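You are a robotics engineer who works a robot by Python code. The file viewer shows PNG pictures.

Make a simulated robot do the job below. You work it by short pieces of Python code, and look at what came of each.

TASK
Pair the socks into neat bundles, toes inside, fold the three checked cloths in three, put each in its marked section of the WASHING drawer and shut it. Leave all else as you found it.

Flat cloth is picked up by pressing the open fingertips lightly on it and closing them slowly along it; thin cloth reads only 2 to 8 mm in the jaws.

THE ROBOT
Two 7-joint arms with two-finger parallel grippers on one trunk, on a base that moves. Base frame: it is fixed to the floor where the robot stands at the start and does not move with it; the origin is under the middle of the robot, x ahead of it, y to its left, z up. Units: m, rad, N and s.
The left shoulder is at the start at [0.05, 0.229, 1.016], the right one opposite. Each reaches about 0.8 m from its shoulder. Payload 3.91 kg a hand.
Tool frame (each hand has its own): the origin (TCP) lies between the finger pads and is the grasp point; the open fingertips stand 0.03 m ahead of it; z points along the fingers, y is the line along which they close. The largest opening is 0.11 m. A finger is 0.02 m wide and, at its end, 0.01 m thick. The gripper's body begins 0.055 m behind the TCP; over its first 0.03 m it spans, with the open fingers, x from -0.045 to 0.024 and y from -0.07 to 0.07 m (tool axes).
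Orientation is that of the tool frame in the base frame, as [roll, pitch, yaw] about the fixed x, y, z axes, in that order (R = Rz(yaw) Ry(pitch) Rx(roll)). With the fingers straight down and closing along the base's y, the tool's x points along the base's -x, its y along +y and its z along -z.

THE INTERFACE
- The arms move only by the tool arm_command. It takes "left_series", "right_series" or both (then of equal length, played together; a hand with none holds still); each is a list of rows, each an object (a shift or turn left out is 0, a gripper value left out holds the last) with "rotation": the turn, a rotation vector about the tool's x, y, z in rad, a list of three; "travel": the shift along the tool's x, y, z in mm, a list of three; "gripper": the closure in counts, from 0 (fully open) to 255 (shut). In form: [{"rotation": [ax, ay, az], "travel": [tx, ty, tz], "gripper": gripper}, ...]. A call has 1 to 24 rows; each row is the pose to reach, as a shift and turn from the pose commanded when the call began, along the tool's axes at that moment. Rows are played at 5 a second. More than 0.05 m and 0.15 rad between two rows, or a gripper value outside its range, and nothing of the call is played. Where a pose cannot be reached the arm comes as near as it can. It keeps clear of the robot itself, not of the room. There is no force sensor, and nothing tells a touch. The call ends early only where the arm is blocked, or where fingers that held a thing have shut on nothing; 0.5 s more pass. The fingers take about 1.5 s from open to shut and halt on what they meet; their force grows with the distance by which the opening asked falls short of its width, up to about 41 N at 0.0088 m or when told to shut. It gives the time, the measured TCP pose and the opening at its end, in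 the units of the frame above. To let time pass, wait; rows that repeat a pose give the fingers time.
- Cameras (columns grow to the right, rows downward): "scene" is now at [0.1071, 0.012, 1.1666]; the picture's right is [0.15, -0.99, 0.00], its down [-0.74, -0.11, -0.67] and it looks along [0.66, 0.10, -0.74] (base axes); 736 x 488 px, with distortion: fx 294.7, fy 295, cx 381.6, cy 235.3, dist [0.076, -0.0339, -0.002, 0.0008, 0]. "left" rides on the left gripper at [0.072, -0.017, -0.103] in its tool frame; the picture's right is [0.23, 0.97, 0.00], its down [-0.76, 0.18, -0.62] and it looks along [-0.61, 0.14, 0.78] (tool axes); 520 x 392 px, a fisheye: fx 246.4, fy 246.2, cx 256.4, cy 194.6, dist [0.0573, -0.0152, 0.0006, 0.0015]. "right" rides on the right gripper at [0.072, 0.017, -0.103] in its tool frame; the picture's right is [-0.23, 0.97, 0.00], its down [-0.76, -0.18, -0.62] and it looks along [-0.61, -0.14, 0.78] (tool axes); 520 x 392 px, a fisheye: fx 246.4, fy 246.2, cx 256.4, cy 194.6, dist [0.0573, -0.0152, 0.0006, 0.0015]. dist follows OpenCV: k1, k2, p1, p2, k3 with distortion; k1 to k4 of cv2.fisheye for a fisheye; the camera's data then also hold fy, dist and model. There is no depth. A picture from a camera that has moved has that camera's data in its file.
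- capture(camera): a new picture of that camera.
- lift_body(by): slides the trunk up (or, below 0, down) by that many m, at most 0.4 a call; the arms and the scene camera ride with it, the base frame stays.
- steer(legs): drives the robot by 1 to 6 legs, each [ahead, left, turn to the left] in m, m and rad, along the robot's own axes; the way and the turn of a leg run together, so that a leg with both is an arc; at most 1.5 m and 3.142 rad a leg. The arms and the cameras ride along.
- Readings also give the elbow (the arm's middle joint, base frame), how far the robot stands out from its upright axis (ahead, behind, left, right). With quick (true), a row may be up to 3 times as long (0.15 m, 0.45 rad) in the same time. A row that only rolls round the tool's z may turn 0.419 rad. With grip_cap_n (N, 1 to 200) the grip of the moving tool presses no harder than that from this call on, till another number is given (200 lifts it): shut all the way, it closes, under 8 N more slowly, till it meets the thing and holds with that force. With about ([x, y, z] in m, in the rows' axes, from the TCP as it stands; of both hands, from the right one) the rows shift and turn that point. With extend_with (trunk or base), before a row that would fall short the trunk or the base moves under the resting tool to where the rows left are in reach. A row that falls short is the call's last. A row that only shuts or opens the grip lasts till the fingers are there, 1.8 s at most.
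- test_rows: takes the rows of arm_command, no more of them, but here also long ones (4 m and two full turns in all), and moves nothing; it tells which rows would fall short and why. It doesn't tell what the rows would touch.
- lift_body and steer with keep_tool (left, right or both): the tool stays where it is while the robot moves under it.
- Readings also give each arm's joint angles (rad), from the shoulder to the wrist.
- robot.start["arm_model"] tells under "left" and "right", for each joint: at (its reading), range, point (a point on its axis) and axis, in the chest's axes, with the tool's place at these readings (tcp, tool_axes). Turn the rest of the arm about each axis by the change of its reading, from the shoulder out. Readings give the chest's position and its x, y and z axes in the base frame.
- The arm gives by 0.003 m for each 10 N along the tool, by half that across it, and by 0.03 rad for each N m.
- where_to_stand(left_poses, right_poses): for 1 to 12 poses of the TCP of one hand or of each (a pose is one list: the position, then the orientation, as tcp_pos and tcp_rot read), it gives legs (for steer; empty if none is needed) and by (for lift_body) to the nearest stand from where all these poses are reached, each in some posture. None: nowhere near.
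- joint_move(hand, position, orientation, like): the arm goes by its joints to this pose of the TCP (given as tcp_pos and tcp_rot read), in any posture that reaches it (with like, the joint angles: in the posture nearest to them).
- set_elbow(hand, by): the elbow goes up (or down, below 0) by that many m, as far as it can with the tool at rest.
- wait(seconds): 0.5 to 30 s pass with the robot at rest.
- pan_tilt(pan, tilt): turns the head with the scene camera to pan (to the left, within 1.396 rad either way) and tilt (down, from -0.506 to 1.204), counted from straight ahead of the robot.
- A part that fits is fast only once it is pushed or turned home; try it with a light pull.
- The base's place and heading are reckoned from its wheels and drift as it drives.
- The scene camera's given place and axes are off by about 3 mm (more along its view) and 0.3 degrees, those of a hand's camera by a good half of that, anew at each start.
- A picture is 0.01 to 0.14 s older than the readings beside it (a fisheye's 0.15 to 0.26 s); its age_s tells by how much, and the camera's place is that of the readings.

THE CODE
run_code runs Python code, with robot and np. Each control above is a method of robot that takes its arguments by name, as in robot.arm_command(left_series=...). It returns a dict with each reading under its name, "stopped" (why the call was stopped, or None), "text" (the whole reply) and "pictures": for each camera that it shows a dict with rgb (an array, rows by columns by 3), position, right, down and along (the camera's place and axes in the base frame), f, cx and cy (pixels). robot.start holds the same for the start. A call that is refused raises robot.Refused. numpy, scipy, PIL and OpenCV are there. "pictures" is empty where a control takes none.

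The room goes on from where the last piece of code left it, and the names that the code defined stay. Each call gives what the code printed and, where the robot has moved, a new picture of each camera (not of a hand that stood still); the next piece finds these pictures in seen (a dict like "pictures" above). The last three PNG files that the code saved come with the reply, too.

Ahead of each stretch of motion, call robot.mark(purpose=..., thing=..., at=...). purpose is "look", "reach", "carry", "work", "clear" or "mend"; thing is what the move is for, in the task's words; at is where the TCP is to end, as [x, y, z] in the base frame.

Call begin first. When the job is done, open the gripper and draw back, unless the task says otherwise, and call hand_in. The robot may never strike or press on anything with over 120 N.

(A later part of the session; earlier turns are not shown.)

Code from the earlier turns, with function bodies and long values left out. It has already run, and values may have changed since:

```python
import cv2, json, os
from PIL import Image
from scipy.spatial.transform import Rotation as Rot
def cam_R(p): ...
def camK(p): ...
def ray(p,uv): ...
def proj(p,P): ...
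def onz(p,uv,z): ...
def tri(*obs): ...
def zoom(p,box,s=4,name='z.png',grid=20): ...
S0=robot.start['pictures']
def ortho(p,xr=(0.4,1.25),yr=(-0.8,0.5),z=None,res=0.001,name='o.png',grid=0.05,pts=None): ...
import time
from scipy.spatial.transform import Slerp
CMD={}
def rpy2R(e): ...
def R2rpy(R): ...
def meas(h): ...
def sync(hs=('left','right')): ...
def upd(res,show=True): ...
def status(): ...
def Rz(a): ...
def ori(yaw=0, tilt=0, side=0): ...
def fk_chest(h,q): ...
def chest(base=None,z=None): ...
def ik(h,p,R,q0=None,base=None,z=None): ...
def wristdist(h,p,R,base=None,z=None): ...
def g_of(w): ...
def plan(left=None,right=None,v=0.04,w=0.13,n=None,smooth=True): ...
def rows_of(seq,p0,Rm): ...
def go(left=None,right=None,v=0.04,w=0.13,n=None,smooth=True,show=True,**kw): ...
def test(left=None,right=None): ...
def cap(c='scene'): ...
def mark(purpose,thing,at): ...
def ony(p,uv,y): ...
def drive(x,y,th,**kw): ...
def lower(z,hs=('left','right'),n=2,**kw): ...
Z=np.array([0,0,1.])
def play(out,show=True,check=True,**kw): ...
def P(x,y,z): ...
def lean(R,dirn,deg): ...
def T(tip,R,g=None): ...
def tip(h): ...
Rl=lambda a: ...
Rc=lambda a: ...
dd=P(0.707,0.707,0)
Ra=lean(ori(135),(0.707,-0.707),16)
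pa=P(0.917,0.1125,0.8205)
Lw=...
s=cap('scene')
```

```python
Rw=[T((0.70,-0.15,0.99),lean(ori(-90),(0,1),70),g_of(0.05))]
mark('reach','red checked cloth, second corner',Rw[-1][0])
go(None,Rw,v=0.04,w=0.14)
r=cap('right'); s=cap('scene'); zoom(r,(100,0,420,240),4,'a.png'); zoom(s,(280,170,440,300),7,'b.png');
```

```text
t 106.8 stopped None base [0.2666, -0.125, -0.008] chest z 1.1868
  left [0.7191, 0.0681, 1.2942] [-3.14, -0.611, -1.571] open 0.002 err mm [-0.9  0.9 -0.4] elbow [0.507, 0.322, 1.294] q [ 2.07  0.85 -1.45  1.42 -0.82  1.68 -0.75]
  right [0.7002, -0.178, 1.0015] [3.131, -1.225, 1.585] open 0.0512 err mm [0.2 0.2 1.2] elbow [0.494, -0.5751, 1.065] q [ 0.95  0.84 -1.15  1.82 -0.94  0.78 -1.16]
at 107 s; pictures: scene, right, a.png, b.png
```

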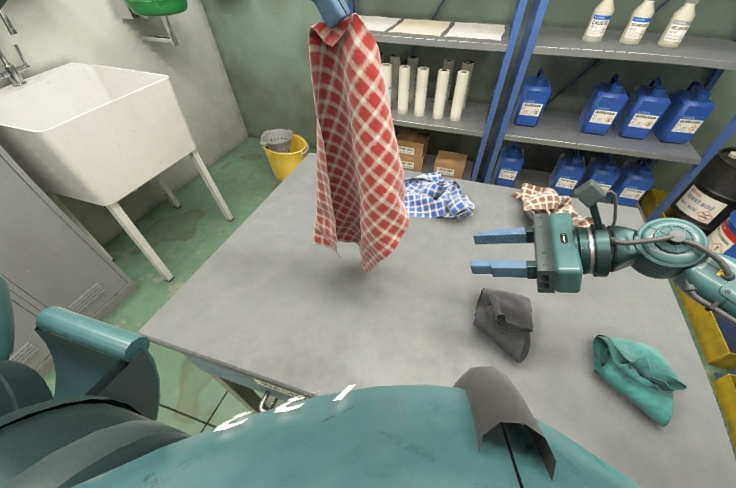

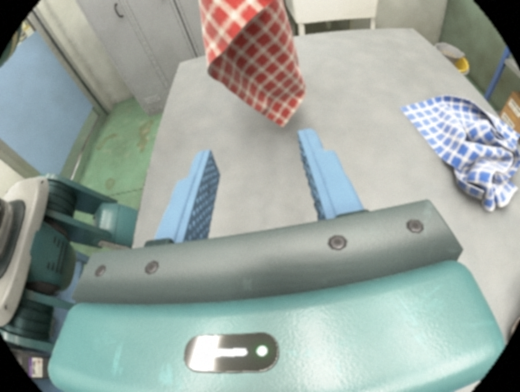

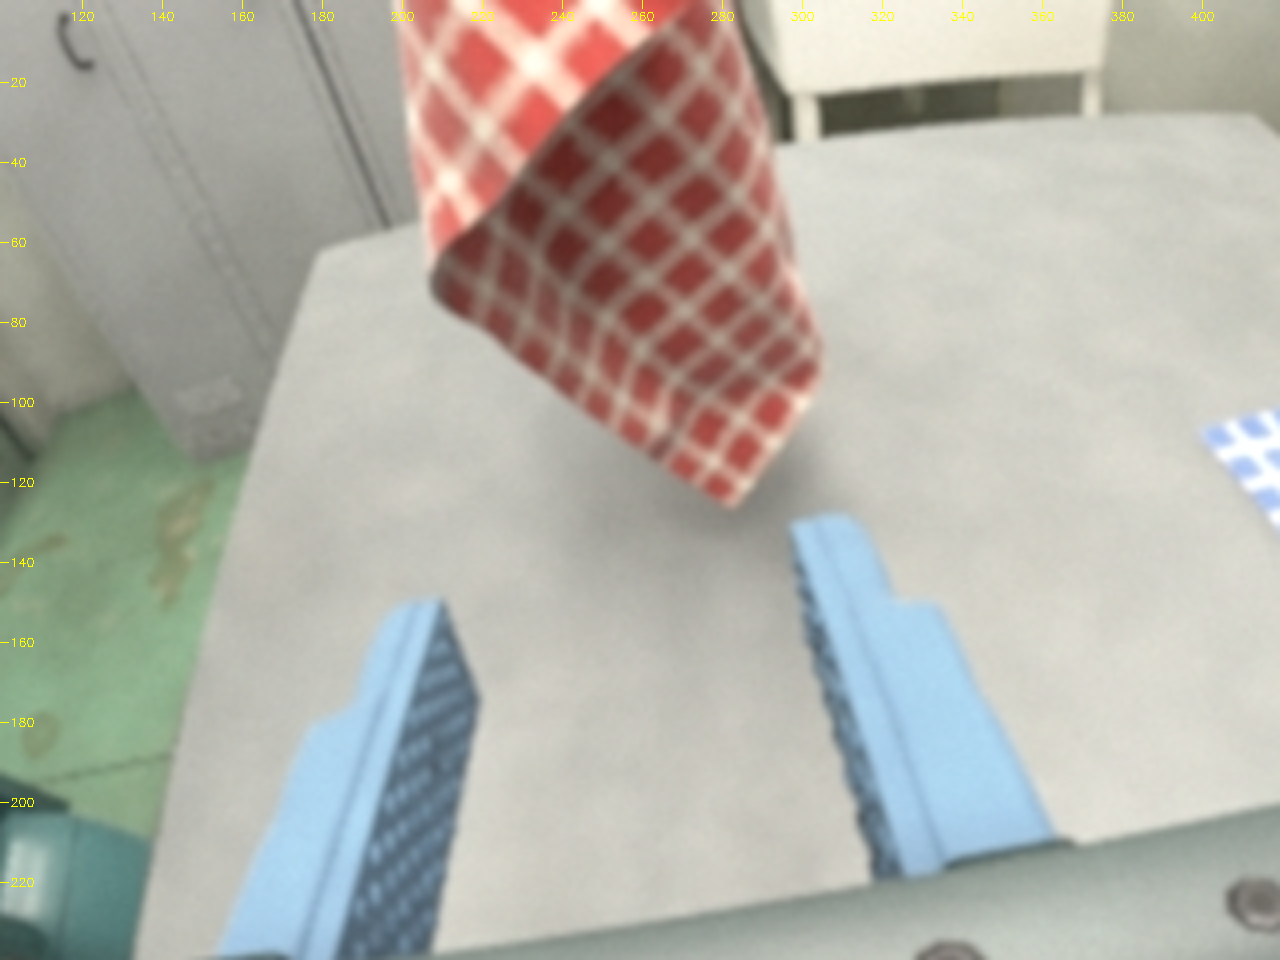

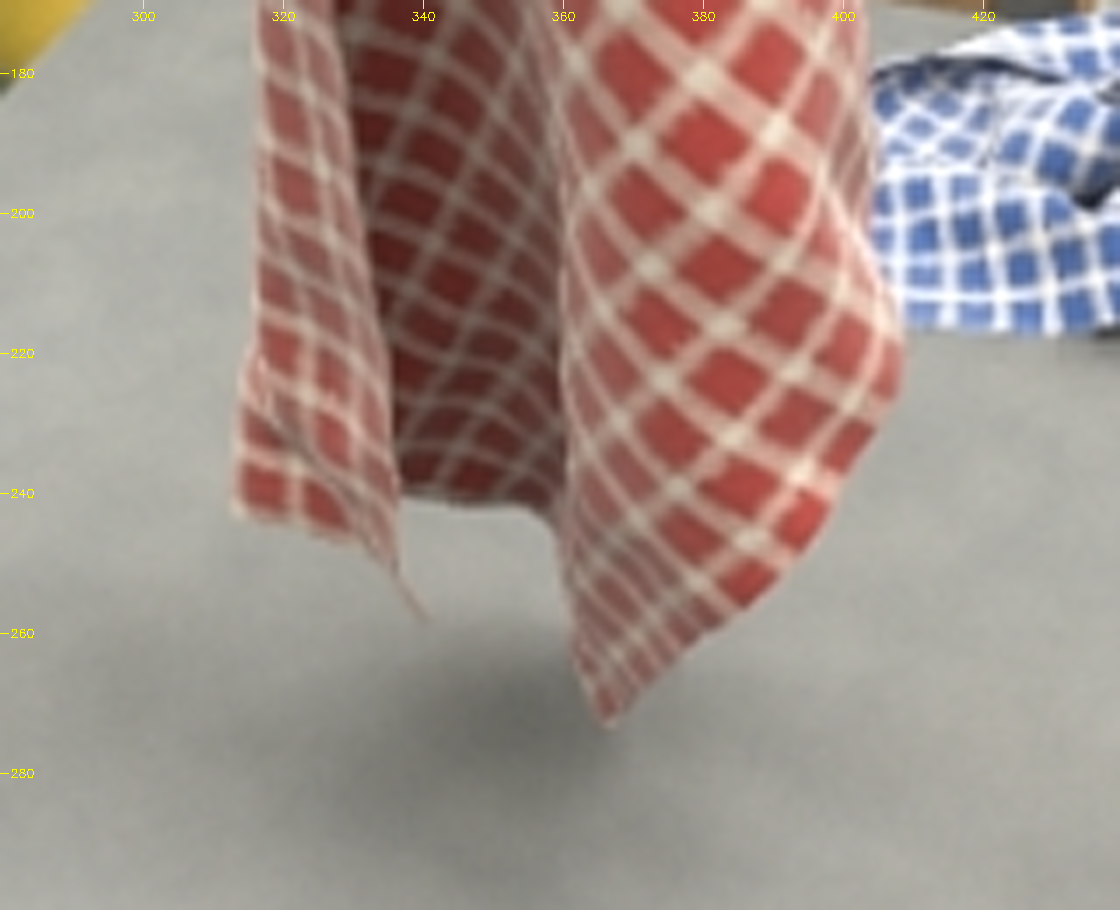

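```python
def onx(p,uv,x):
    d=ray(p,uv); t=(x-p['position'][0])/d[:,0]; return p['position']+d*t[:,None]
print(r['position'],s['position'])
print('fold',tri((s,(366.5,272)),(r,(207,72))))
for q in [(340,258),(358,243),(366,272),(350,241)]: print('low',q,tri((s,q),(r,(283,125))))
for q in [(230,47),(250,22),(272,0)]:
    print(q,[ (u,)+tri((s,u),(r,q)) for u in [(397,243),(407,226),(408,218)]])
print(ony(r,[(283,125)],0.08),ony(r,[(283,125)],0.05))
```

```text
[ 0.7167 -0.2506  1.1046] [ 0.3692 -0.1029  1.341 ]
fold (array([0.6433, 0.0076, 0.9652]), [0.0083, 0.0083])
low (340, 258) (array([0.7372, 0.0957, 0.8126]), [0.0255, 0.0255])
low (358, 243) (array([0.7388, 0.0463, 0.8672]), [0.0325, 0.0325])
low (366, 272) (array([0.7234, 0.0385, 0.8371]), [0.001, 0.001])
low (350, 241) (array([0.7409, 0.0626, 0.8593]), [0.0379, 0.0379])
(230, 47) [((397, 243), array([ 0.683 , -0.032 ,  1.0049]), [0.008, 0.008]), ((407, 226), array([ 0.6929, -0.0468,  1.0209]), [0.0037, 0.0037]), ((408, 218), array([ 0.6968, -0.0482,  1.0268]), [0.0096, 0.0096])]
(250, 22) [((397, 243), array([ 0.6957, -0.0289,  1.0121]), [0.0224, 0.0224]), ((407, 226), array([ 0.7055, -0.0422,  1.0262]), [0.0094, 0.0094]), ((408, 218), array([ 0.7096, -0.0428,  1.0313]), [0.0032, 0.0032])]
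(272, 0) [((397, 243), array([ 0.7079, -0.0294,  1.0193]), [0.0359, 0.0359]), ((407, 226), array([ 0.7181, -0.0408,  1.0314]), [0.0218, 0.0218]), ((408, 218), array([ 0.7227, -0.0405,  1.0358]), [0.0154, 0.0154])]
[[0.72374287 0.08       0.79752663]] [[0.72310377 0.05       0.82539173]]
at 107 s; pictures: none, as the robot has not moved
```

```python
r0=r
Rw=[T((0.735,-0.135,1.09),lean(ori(-90),(0,1),80),g_of(0.05))]
mark('reach','red checked cloth, second corner',Rw[-1][0])
go(None,Rw,v=0.035)
r=cap('right'); s=cap('scene'); zoom(r,(100,0,420,240),4,'a.png');
```

```text
t 108.5 stopped None base [0.2666, -0.125, -0.008] chest z 1.1877
  left [0.7191, 0.0681, 1.2941] [-3.14, -0.611, -1.571] open 0.002 err mm [-0.9  0.9 -0.5] elbow [0.507, 0.322, 1.294] q [ 2.07  0.85 -1.45  1.42 -0.82  1.67 -0.75]
  right [0.7352, -0.1647, 1.0954] [-3.14, -1.389, 1.573] open 0.0512 err mm [ 0.2 -0.2  0.2] elbow [0.522, -0.5572, 1.0792] q [ 1.06  0.76 -1.05  1.72 -0.78  0.83 -1.13]
at 109 s; pictures: scene, right, a.png
```

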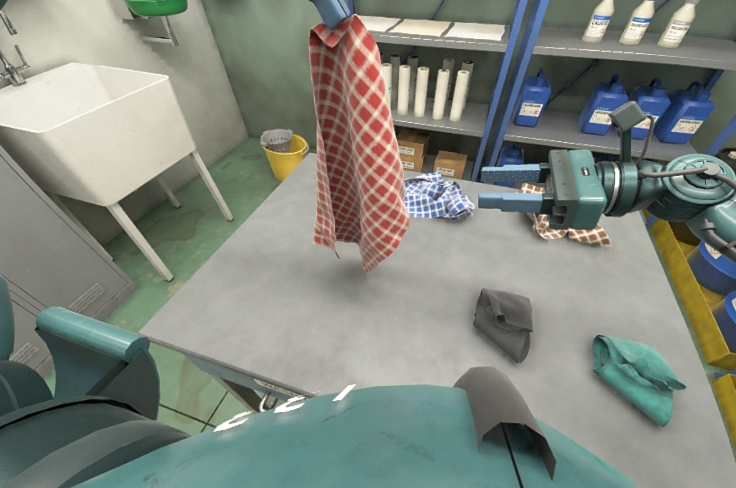

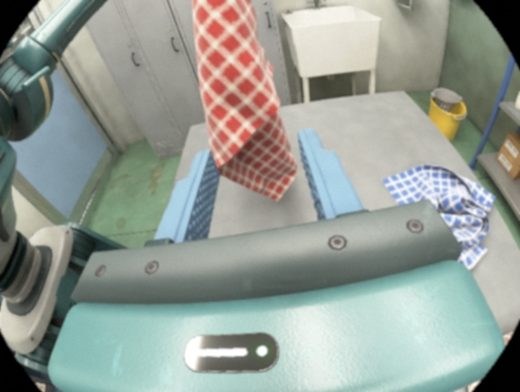

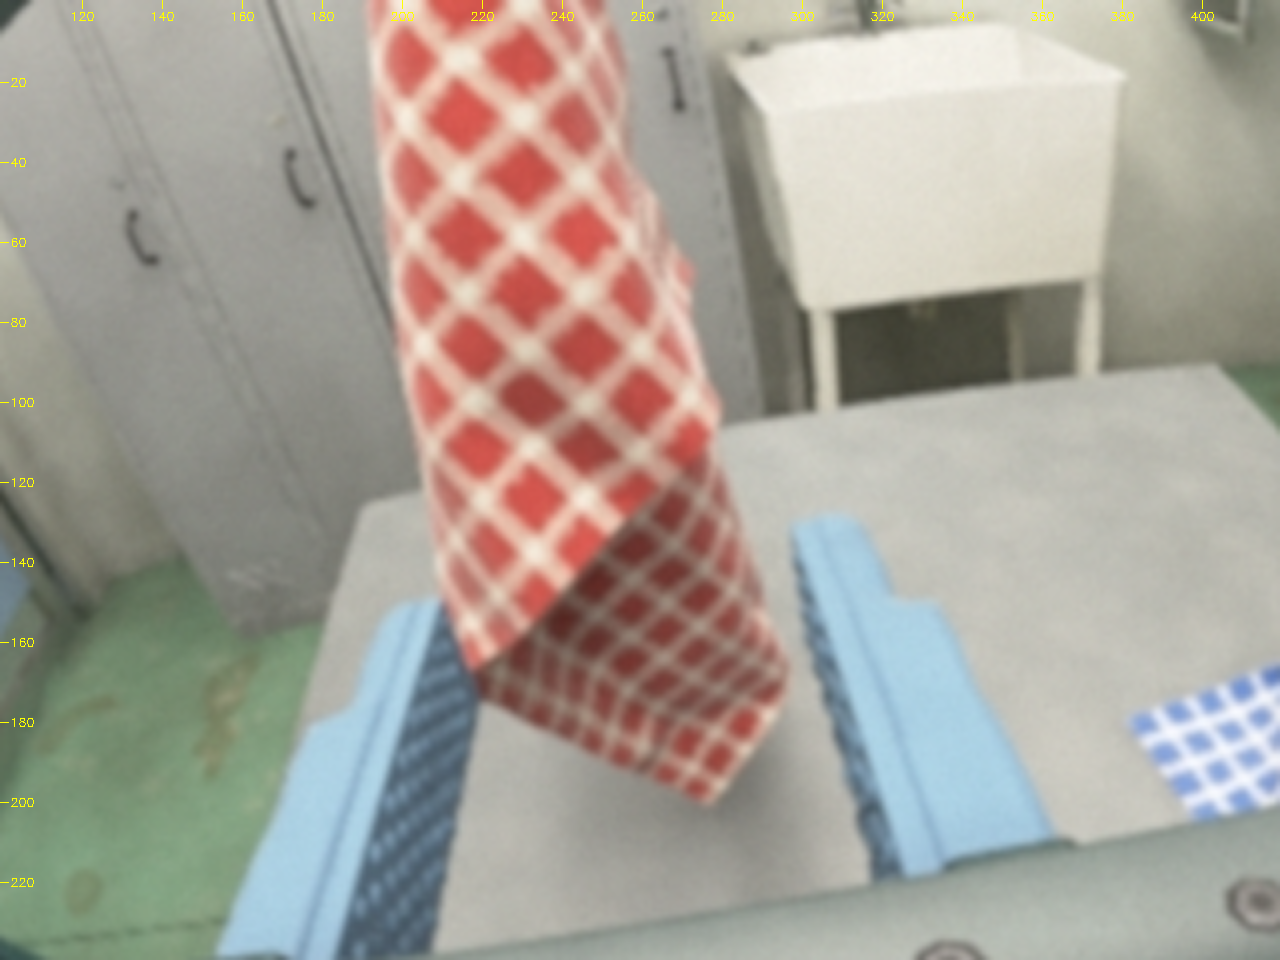

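```python
Lw=[T((0.70,0.06,1.27),lean(ori(5),(0,-1),28))]
mark('work','red checked cloth',Lw[-1][0])
go(Lw,None,w=0.12)
time.sleep(2)
r=cap('right'); s=cap('scene'); zoom(r,(100,0,420,240),4,'a.png'); zoom(s,(260,0,460,300),4,'b.png');
```

```text
t 111.5 stopped None base [0.2666, -0.125, -0.008] chest z 1.1875
  left [0.6994, 0.0738, 1.2964] [-2.651, -0.037, -3.065] open 0.002 err mm [-0.6 -0.3 -0.1] elbow [0.5199, 0.3169, 1.278] q [ 1.96  0.83 -1.21  1.48 -0.97  1.84 -2.1 ]
  right [0.7352, -0.1646, 1.0954] [-3.14, -1.389, 1.573] open 0.0512 err mm [ 0.2 -0.1  0.2] elbow [0.522, -0.5572, 1.0792] q [ 1.06  0.76 -1.05  1.72 -0.79  0.83 -1.13]
at 114 s; pictures: scene, left, a.png, b.png
```

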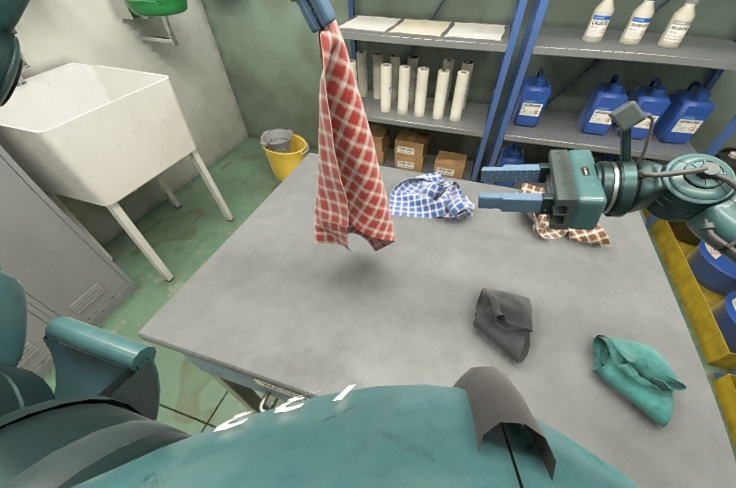

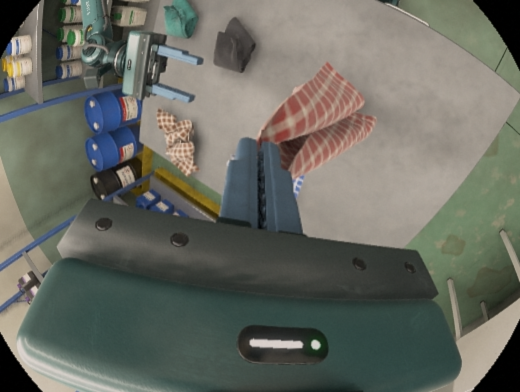

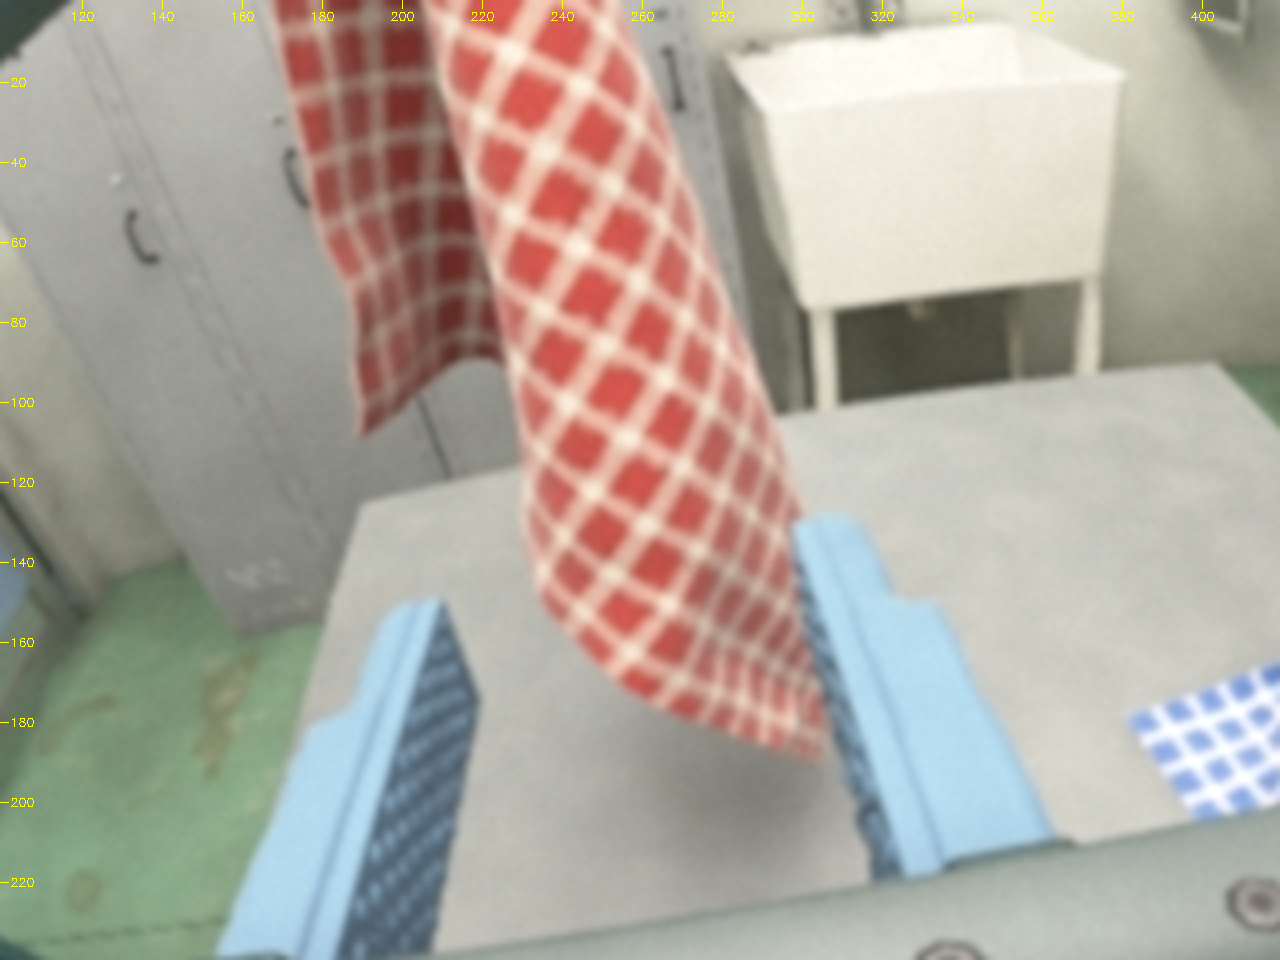

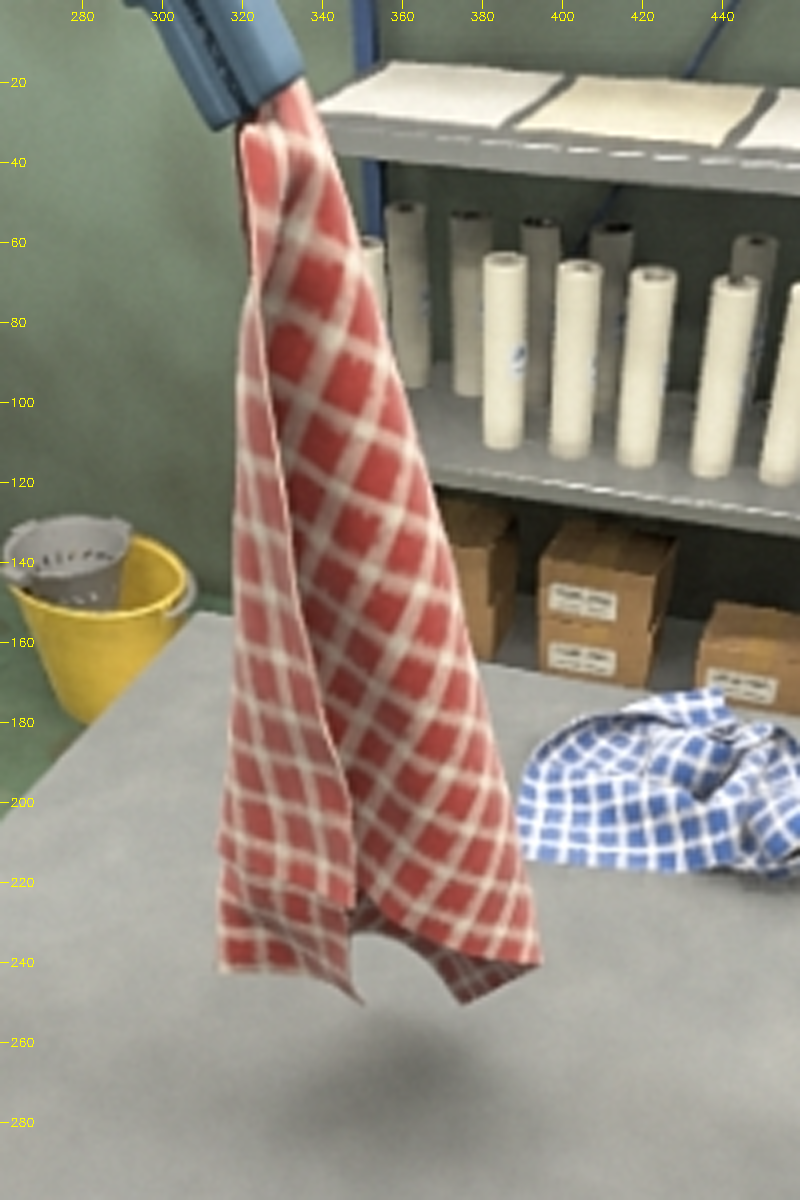

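```python
l=cap('left'); r=cap('right'); s=cap('scene')
zoom(l,(240,40,400,200),5,'a.png'); zoom(s,(295,160,405,260),8,'b.png'); zoom(r,(150,30,270,130),7,'c.png')
print(tri((s,(348,227)),(r,(190,109))), tri((s,(348,227)),(r,(190,109)),(l,(328,63))))
print(tri((s,(318,222)),(l,(366,100))))
```

```text
(array([0.6435, 0.0306, 1.0516]), [0.0021, 0.0021]) (array([0.6434, 0.033 , 1.0503]), [0.0033, 0.0019, 0.0022])
(array([0.6705, 0.0992, 1.0142]), [0.0037, 0.0037])
at 114 s; pictures: a.png, b.png, c.png
```

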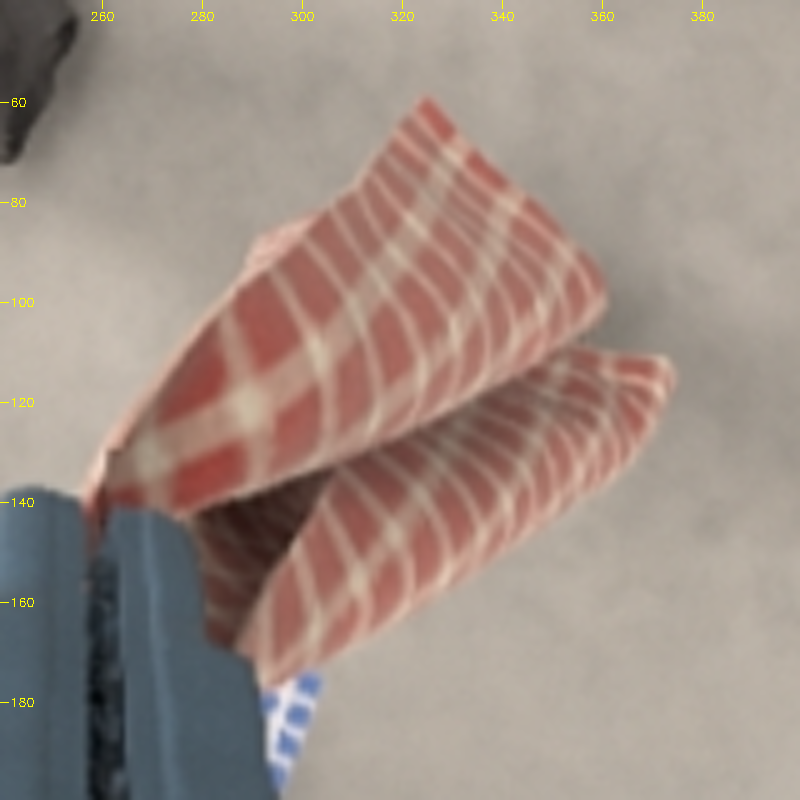

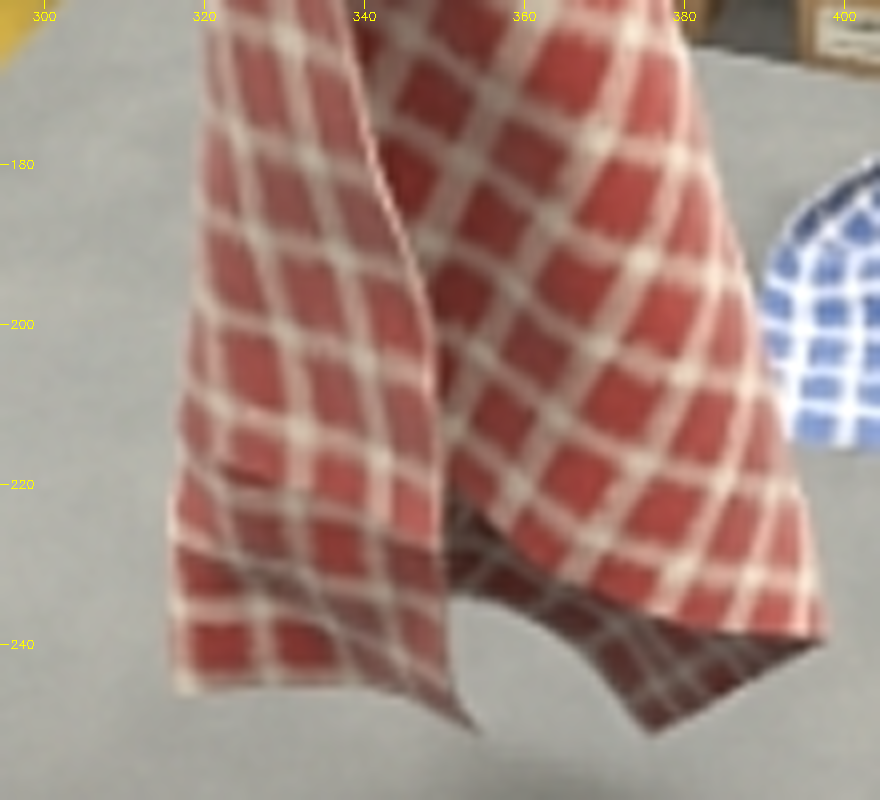

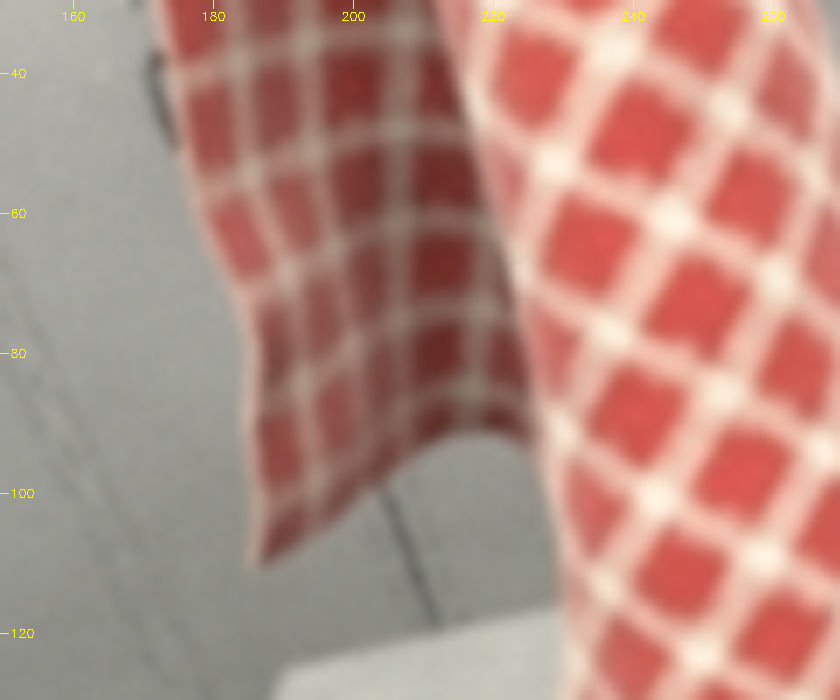

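```python
def ori2(z,x):
    z=np.array(z,float); z/=np.linalg.norm(z); x=np.array(x,float); x=x-z*(x@z); x/=np.linalg.norm(x); return np.stack([x,np.cross(z,x),z],1)
fd=P(0.3,0.954,0); B=P(0.642,0.03,1.05); Rg=ori2(fd+[0,0,0.0],Z)
Rw=[T(B-0.10*fd+0.02*Z+[0.015,0,0],ori2(P(0.2,0.97,-0.08),Z),g_of(0.045)),T(B-0.035*fd+0.014*Z,Rg)]
mark('reach','red checked cloth, second corner',T(B+0.026*fd+0.014*Z,Rg)[0])
go(None,Rw,v=[0.035,0.022])
time.sleep(1.5)
l=cap('left'); r=cap('right'); s=cap('scene')
zoom(l,(220,0,400,180),4,'a.png'); zoom(s,(295,160,425,270),7,'b.png'); zoom(r,(150,30,350,200),5,'c.png');
```

```text
t 117.1 stopped None base [0.2666, -0.125, -0.008] chest z 1.187
  left [0.6995, 0.0738, 1.2965] [-2.651, -0.04, -3.061] open 0.002 err mm [-0.5 -0.3  0. ] elbow [0.5199, 0.3169, 1.278] q [ 1.96  0.83 -1.21  1.48 -0.97  1.84 -2.1 ]
  right [0.623, -0.0318, 1.0648] [-2.363, -1.569, 0.485] open 0.0452 err mm [0.5 0.2 0.8] elbow [0.5908, -0.4899, 1.1792] q [ 1.57  0.5  -2.03  2.19 -0.9  -0.59 -0.86]
at 117 s; pictures: scene, right, a.png, b.png, c.png
```

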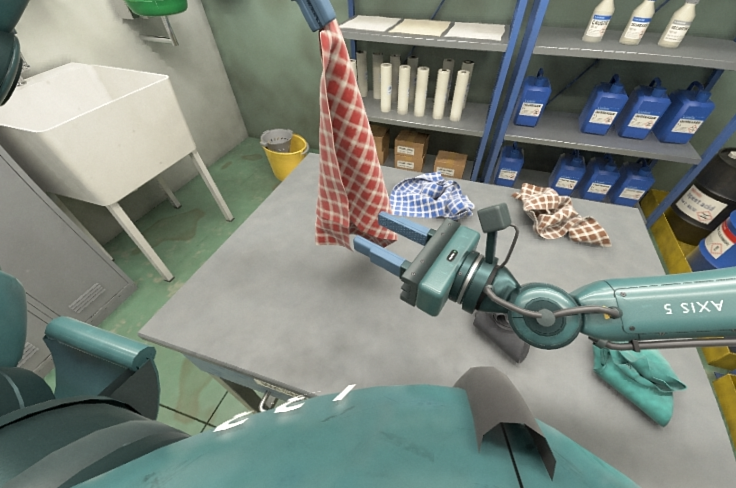

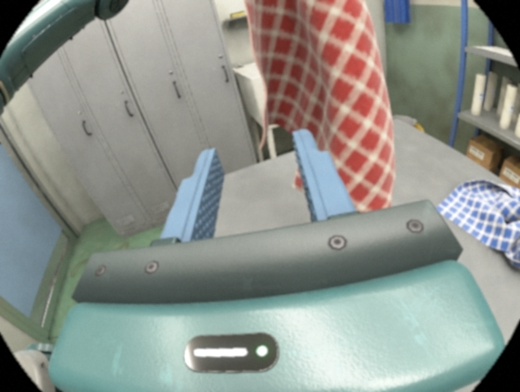

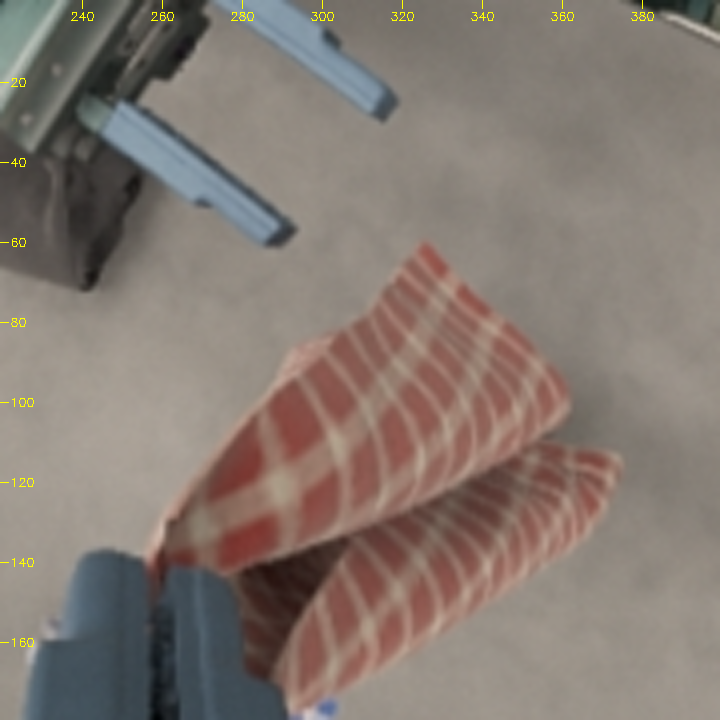

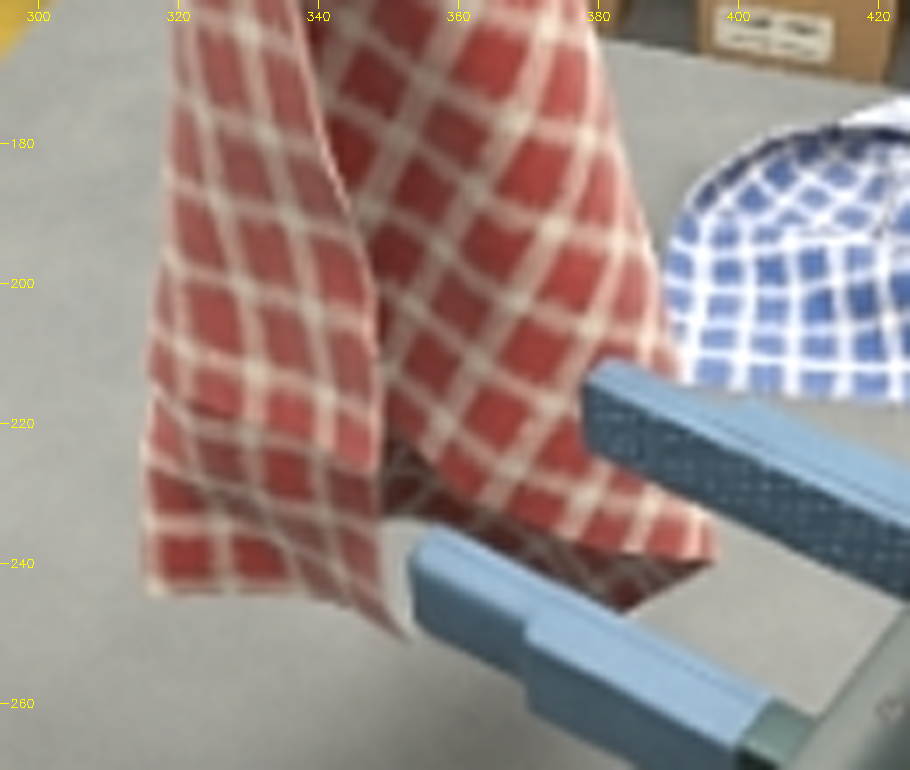

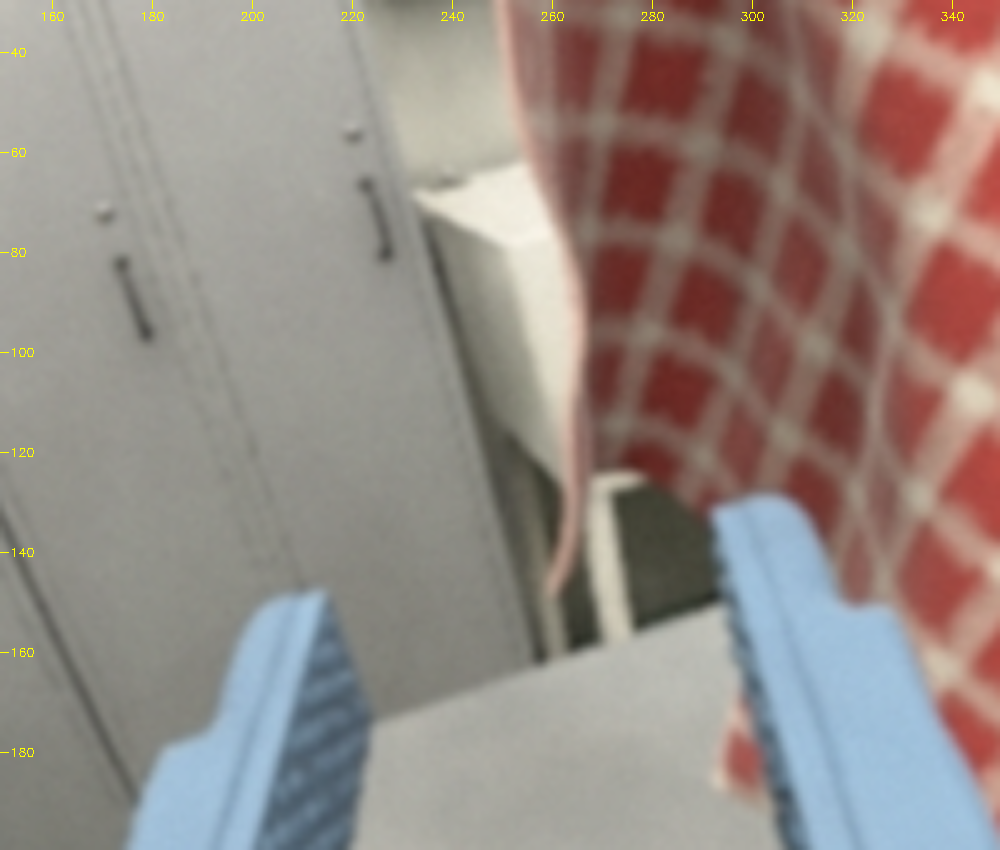

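```python
B,e=tri((s,(348,227)),(r,(260,149)),(l,(325.5,60))); print(B,e)
Rw=[T(B+0.028*fd+0.012*Z+[0.003,0,0],Rg),(None,None,255)]
go(None,Rw,v=0.02,n=[3,4],smooth=False)
l=cap('left'); r=cap('right'); s=cap('scene')
zoom(l,(220,0,400,180),4,'a.png'); zoom(s,(295,160,425,270),7,'b.png');
```

```text
[0.6412 0.0297 1.05  ] [0.0009, 0.0002, 0.0009]
t 124.5 stopped None base [0.2666, -0.125, -0.008] chest z 1.189
  left [0.6995, 0.0741, 1.2963] [-2.651, -0.04, -3.061] open 0.002 err mm [-0.5  0.  -0.2] elbow [0.5189, 0.318, 1.2781] q [ 1.95  0.83 -1.21  1.48 -0.97  1.84 -2.1 ]
  right [0.6438, 0.0283, 1.0627] [-2.637, -1.569, 0.761] open 0.002 err mm [0.2 0.5 0.7] elbow [0.6131, -0.4302, 1.177] q [ 1.56  0.3  -1.99  2.   -0.82 -0.59 -0.86]
at 125 s; pictures: scene, right, a.png, b.png
```

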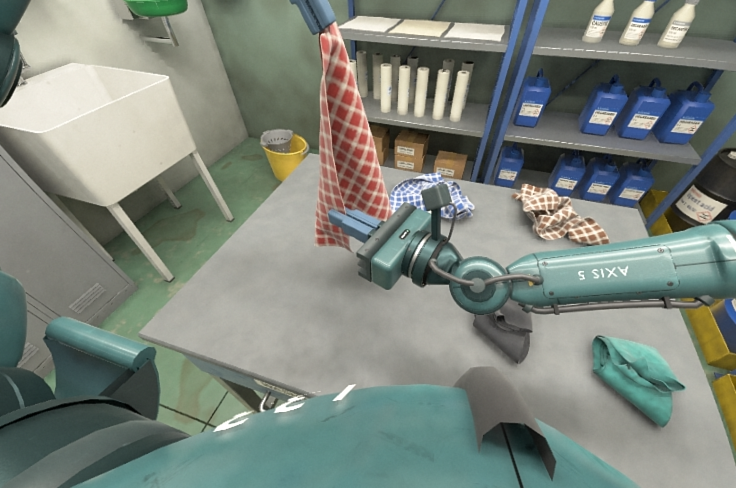

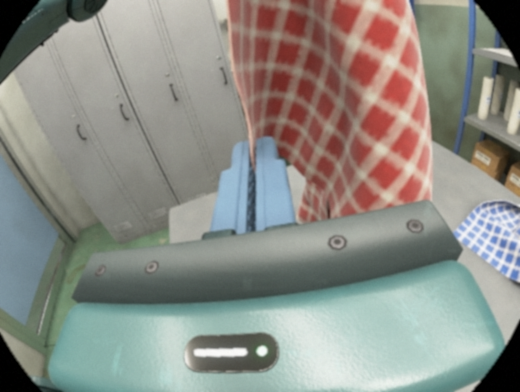

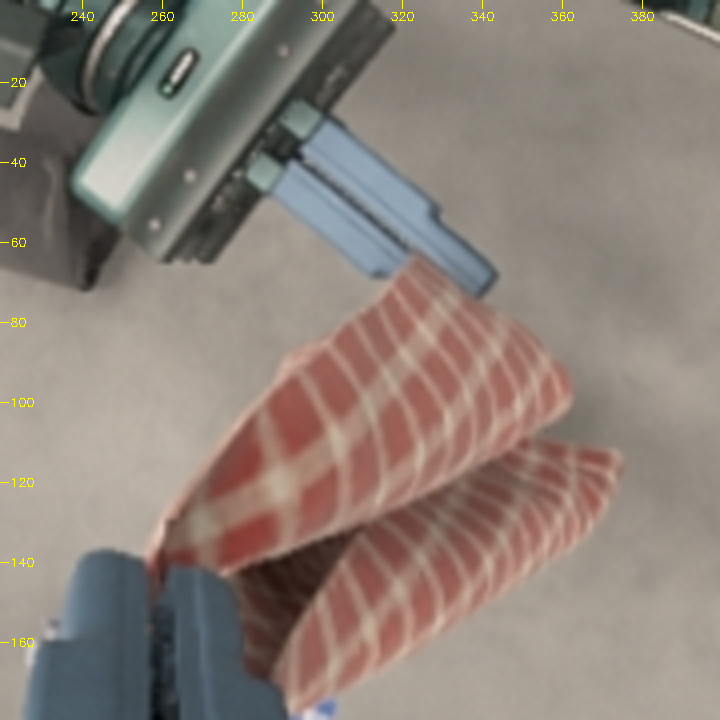

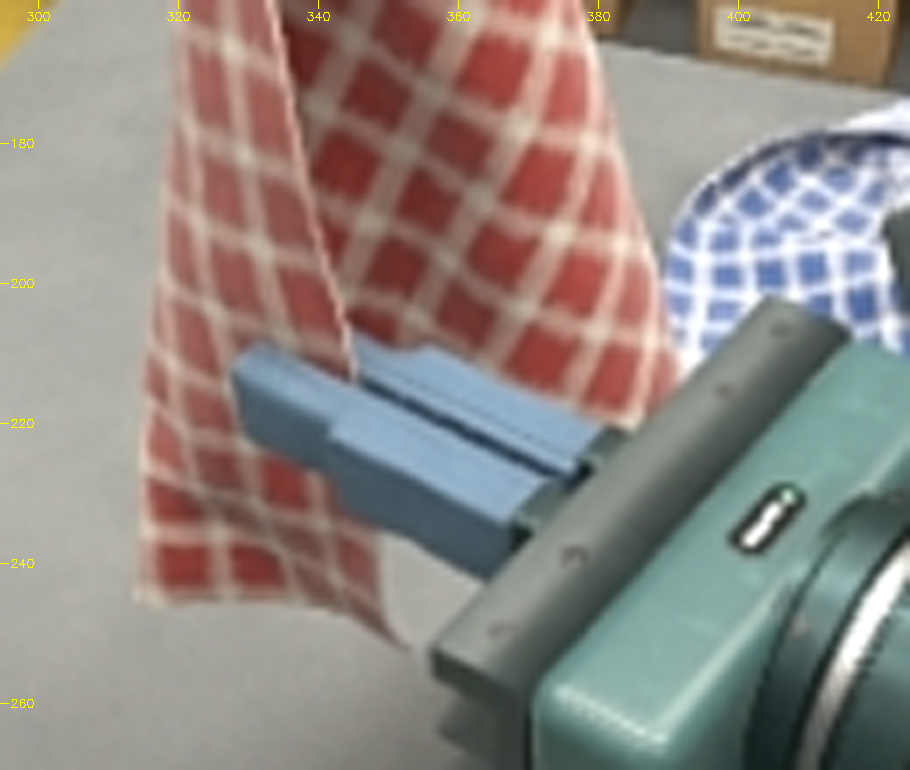

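```python
print('sink legs',onz(S0['scene'],[(167,236),(157,168)],0).round(2))
a0=tip('left'); b0=CMD['right'][0]; print(a0,b0,np.linalg.norm(a0-b0))
a1=P(0.70,0.14,1.26); RL0=CMD['left'][1]; RL1=lean(ori(90),(0,-1),35); RR0=CMD['right'][1]; RR1=lean(ori(-90),(0,1),30)
def sl(Ra,Rb,t): return Slerp([0,1],Rot.from_matrix([Ra,Rb]))(t).as_matrix()
u0=(b0-a0)/np.linalg.norm(b0-a0); u1=P(0,-1,0)
def arc(u0,u1,t):
    om=np.arccos(u0@u1); return (np.sin((1-t)*om)*u0+np.sin(t*om)*u1)/np.sin(om)
Lw=[];Rw=[]
for t in(0.25,0.5,0.75,1):
    a=a0+(a1-a0)*t; Lw.append(T(a,sl(RL0,RL1,t))); Rw.append((a+arc(u0,u1,t)*(0.2 if t<1 else 0.208),sl(RR0,RR1,t)))
mark('work','red checked cloth',Rw[-1][0])
go(Lw,Rw,v=0.025,w=0.11)
time.sleep(1.5); s=cap('scene'); zoom(s,(180,0,560,330),3,'a.png');
```

```text
sink legs [[0.97 1.27 0.  ]
 [1.49 1.68 0.  ]]
[0.7  0.06 1.27] [0.64360052 0.02779366 1.062     ] 0.217903991408758
t 128.8 stopped None base [0.2666, -0.125, -0.008] chest z 1.1872
  left [0.6994, 0.1574, 1.2843] [-3.14, -0.613, -1.576] open 0.002 err mm [-0.6  0.2 -0.3] elbow [0.4679, 0.359, 1.2719] q [ 2.06  1.04 -1.44  1.42 -0.82  1.81 -0.88]
  right [0.7006, -0.068, 1.2605] [3.14, -0.522, 1.567] open 0.002 err mm [ 0.6 -0.   0.5] elbow [0.5161, -0.4, 1.4168] q [ 2.44  0.2  -2.05  1.39 -0.38  1.13 -0.69]
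at 130 s; pictures: scene, right, left, a.png
```

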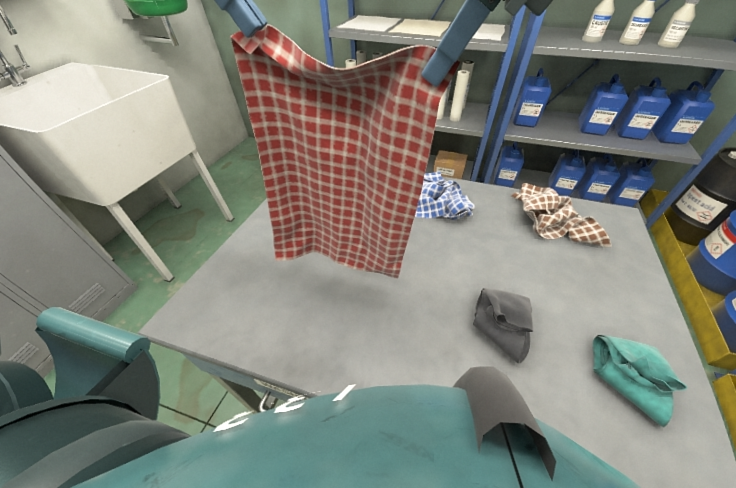

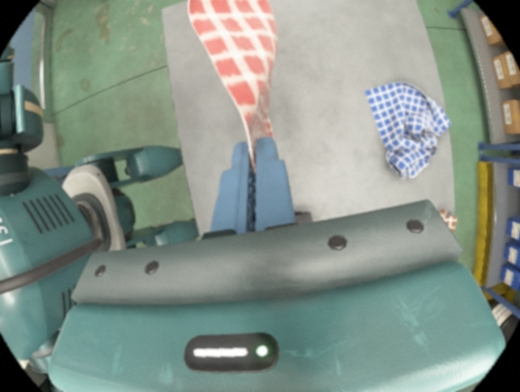

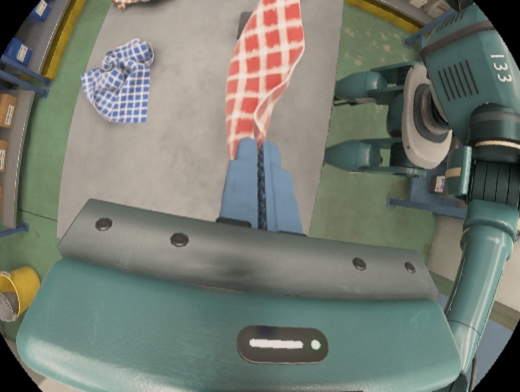

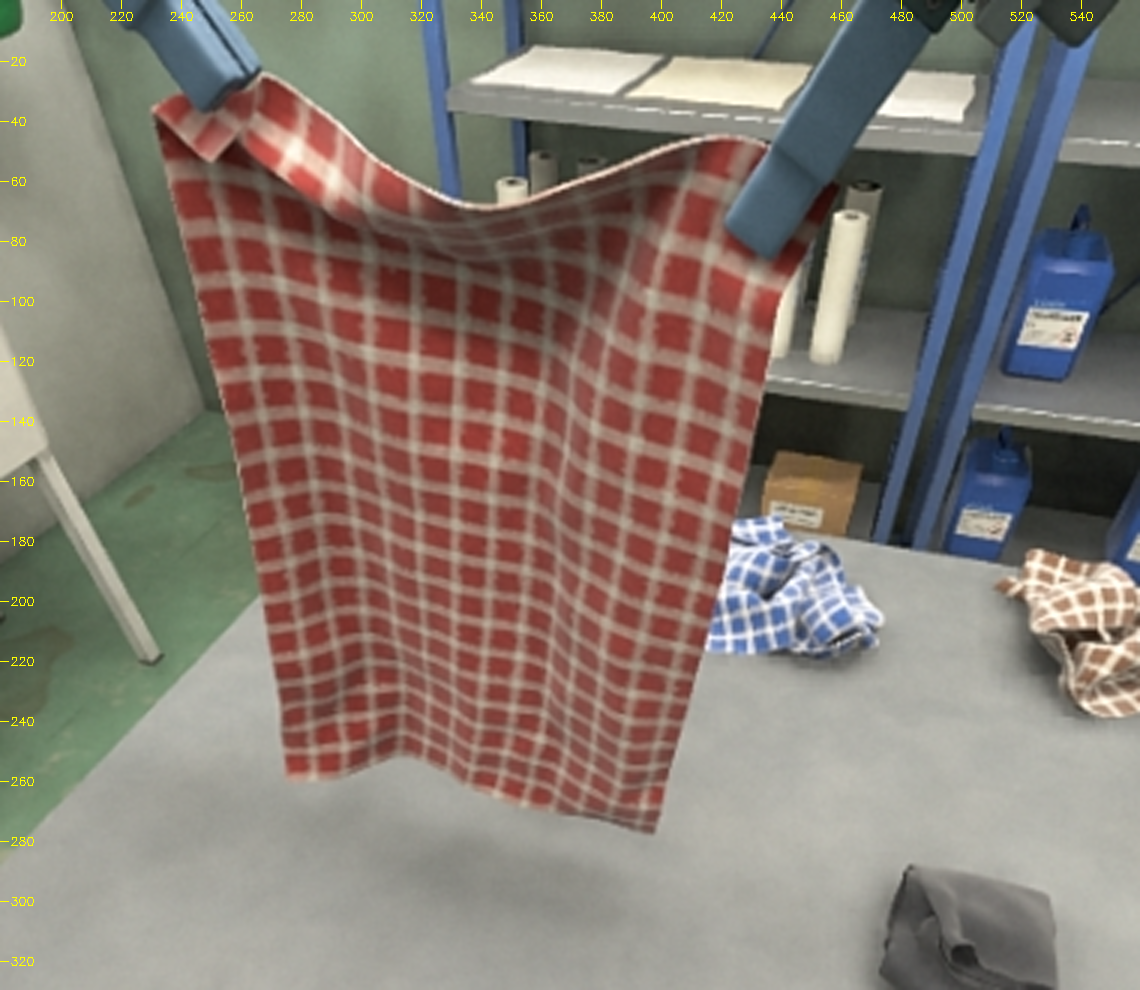

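```python
print(onx(s,[(275,259),(397.5,277),(232,36),(458,61),(268,25),(425,46),(340,70)],0.70).round(3))
print(onx(s,[(275,259),(397.5,277)],0.68).round(3))
def orthox(p,x,yr,zr,res=0.0006,name='a.png'):
    ys=np.arange(yr[1],yr[0],-res); zs=np.arange(zr[1],zr[0],-res); Zz,Y=np.meshgrid(zs,ys,indexing='ij')
    uv=proj(p,np.c_[np.full(Y.size,x),Y.ravel(),Zz.ravel()]).astype(np.float32).reshape(Y.shape+(2,))
    o=cv2.remap(p['rgb'],uv[...,0],uv[...,1],cv2.INTER_CUBIC).copy()
    for z in np.arange(np.ceil(zr[0]/.05)*.05,zr[1],.05):
        i=int(round((zr[1]-z)/res)); cv2.line(o,(0,i),(40,i),(255,255,0),1); cv2.putText(o,'%.2f'%z,(2,i-2),0,0.4,(255,255,0),1)
    for y in np.arange(np.ceil(yr[0]/.05)*.05,yr[1],.05):
        j=int(round((yr[1]-y)/res)); cv2.line(o,(j,0),(j,25),(255,255,0),1); cv2.putText(o,'%.2f'%y,(j+1,12),0,0.4,(255,255,0),1)
    if name: Image.fromarray(o).save(name)
    return o
orthox(s,0.695,(-0.16,0.24),(0.82,1.32),res=0.0005);
```

```text
[[ 0.7    0.241  0.839]
 [ 0.7   -0.035  0.881]
 [ 0.7    0.171  1.252]
 [ 0.7   -0.08   1.249]
 [ 0.7    0.122  1.265]
 [ 0.7   -0.046  1.259]
 [ 0.7    0.045  1.231]]
[[ 0.68   0.22   0.869]
 [ 0.68  -0.039  0.909]]
at 130 s; pictures: a.png
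```

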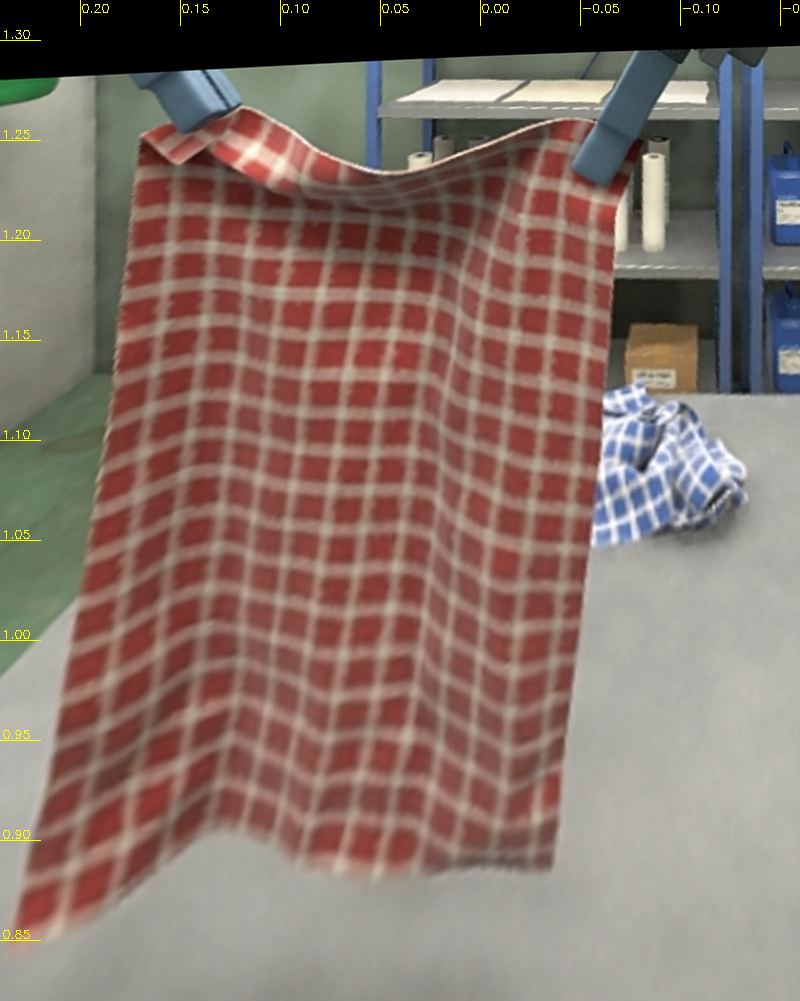

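```python
def RLf(th,inw=30): return lean(lean(ori(90),(0,-1),inw),(1,0),th)
def RRf(th,inw=12): return lean(lean(ori(-90),(0,1),inw),(1,0),th)
def pair(x,z,th,yc,hw,inl=30,inr=12,g=None,dx=0):
    return T((x+dx,yc+hw,z),RLf(th,inl),g),T((x-dx,yc-hw,z),RRf(th,inr),g)
def gop(lst,**kw): return go([a for a,b in lst],[b for a,b in lst],**kw)
mark('carry','red checked cloth',(0.82,0.13,1.23))
drive(0.15,0.2,0.0)
upd(robot.pan_tilt(pan=0.05,tilt=0.86),False)
yc=0.235; hw=0.109
gop([pair(0.82,1.21,25,yc,hw)],v=0.03)
time.sleep(1.5); s=cap('scene'); zoom(s,(230,0,530,330),3,'a.png');
```

```text
t 134.1 stopped None base [0.1448, 0.1923, 0.003] chest z 1.1871
  left [0.5806, 0.4849, 1.2842] [-3.14, -0.613, -1.569] open 0.002 err mm [0. 0. 0.] elbow [0.348, 0.6841, 1.2719] q [ 2.06  1.04 -1.44  1.42 -0.82  1.81 -0.88]
  right [0.5834, 0.2602, 1.2604] [3.14, -0.522, 1.576] open 0.002 err mm [0. 0. 0.] elbow [0.4021, -0.074, 1.417] q [ 2.44  0.2  -2.05  1.39 -0.38  1.13 -0.69]
t 137.5 stopped None base [0.1448, 0.1925, 0.003] chest z 1.1872
  left [0.8103, 0.3575, 1.2334] [-2.651, -0.471, -1.814] open 0.002 err mm [ 1.3 -1.5 -0.1] elbow [0.473, 0.5351, 1.277] q [ 1.87  0.42 -1.46  0.77 -1.19  1.36 -1.3 ]
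  right [0.8075, 0.1203, 1.2364] [2.695, -0.188, 1.661] open 0.002 err mm [-0.1  0.5 -0.2] elbow [0.4602, -0.043, 1.3522] q [ 2.17  0.09 -2.2   0.71 -0.79  1.22 -1.14]
at 139 s; pictures: scene, right, left, a.png
```

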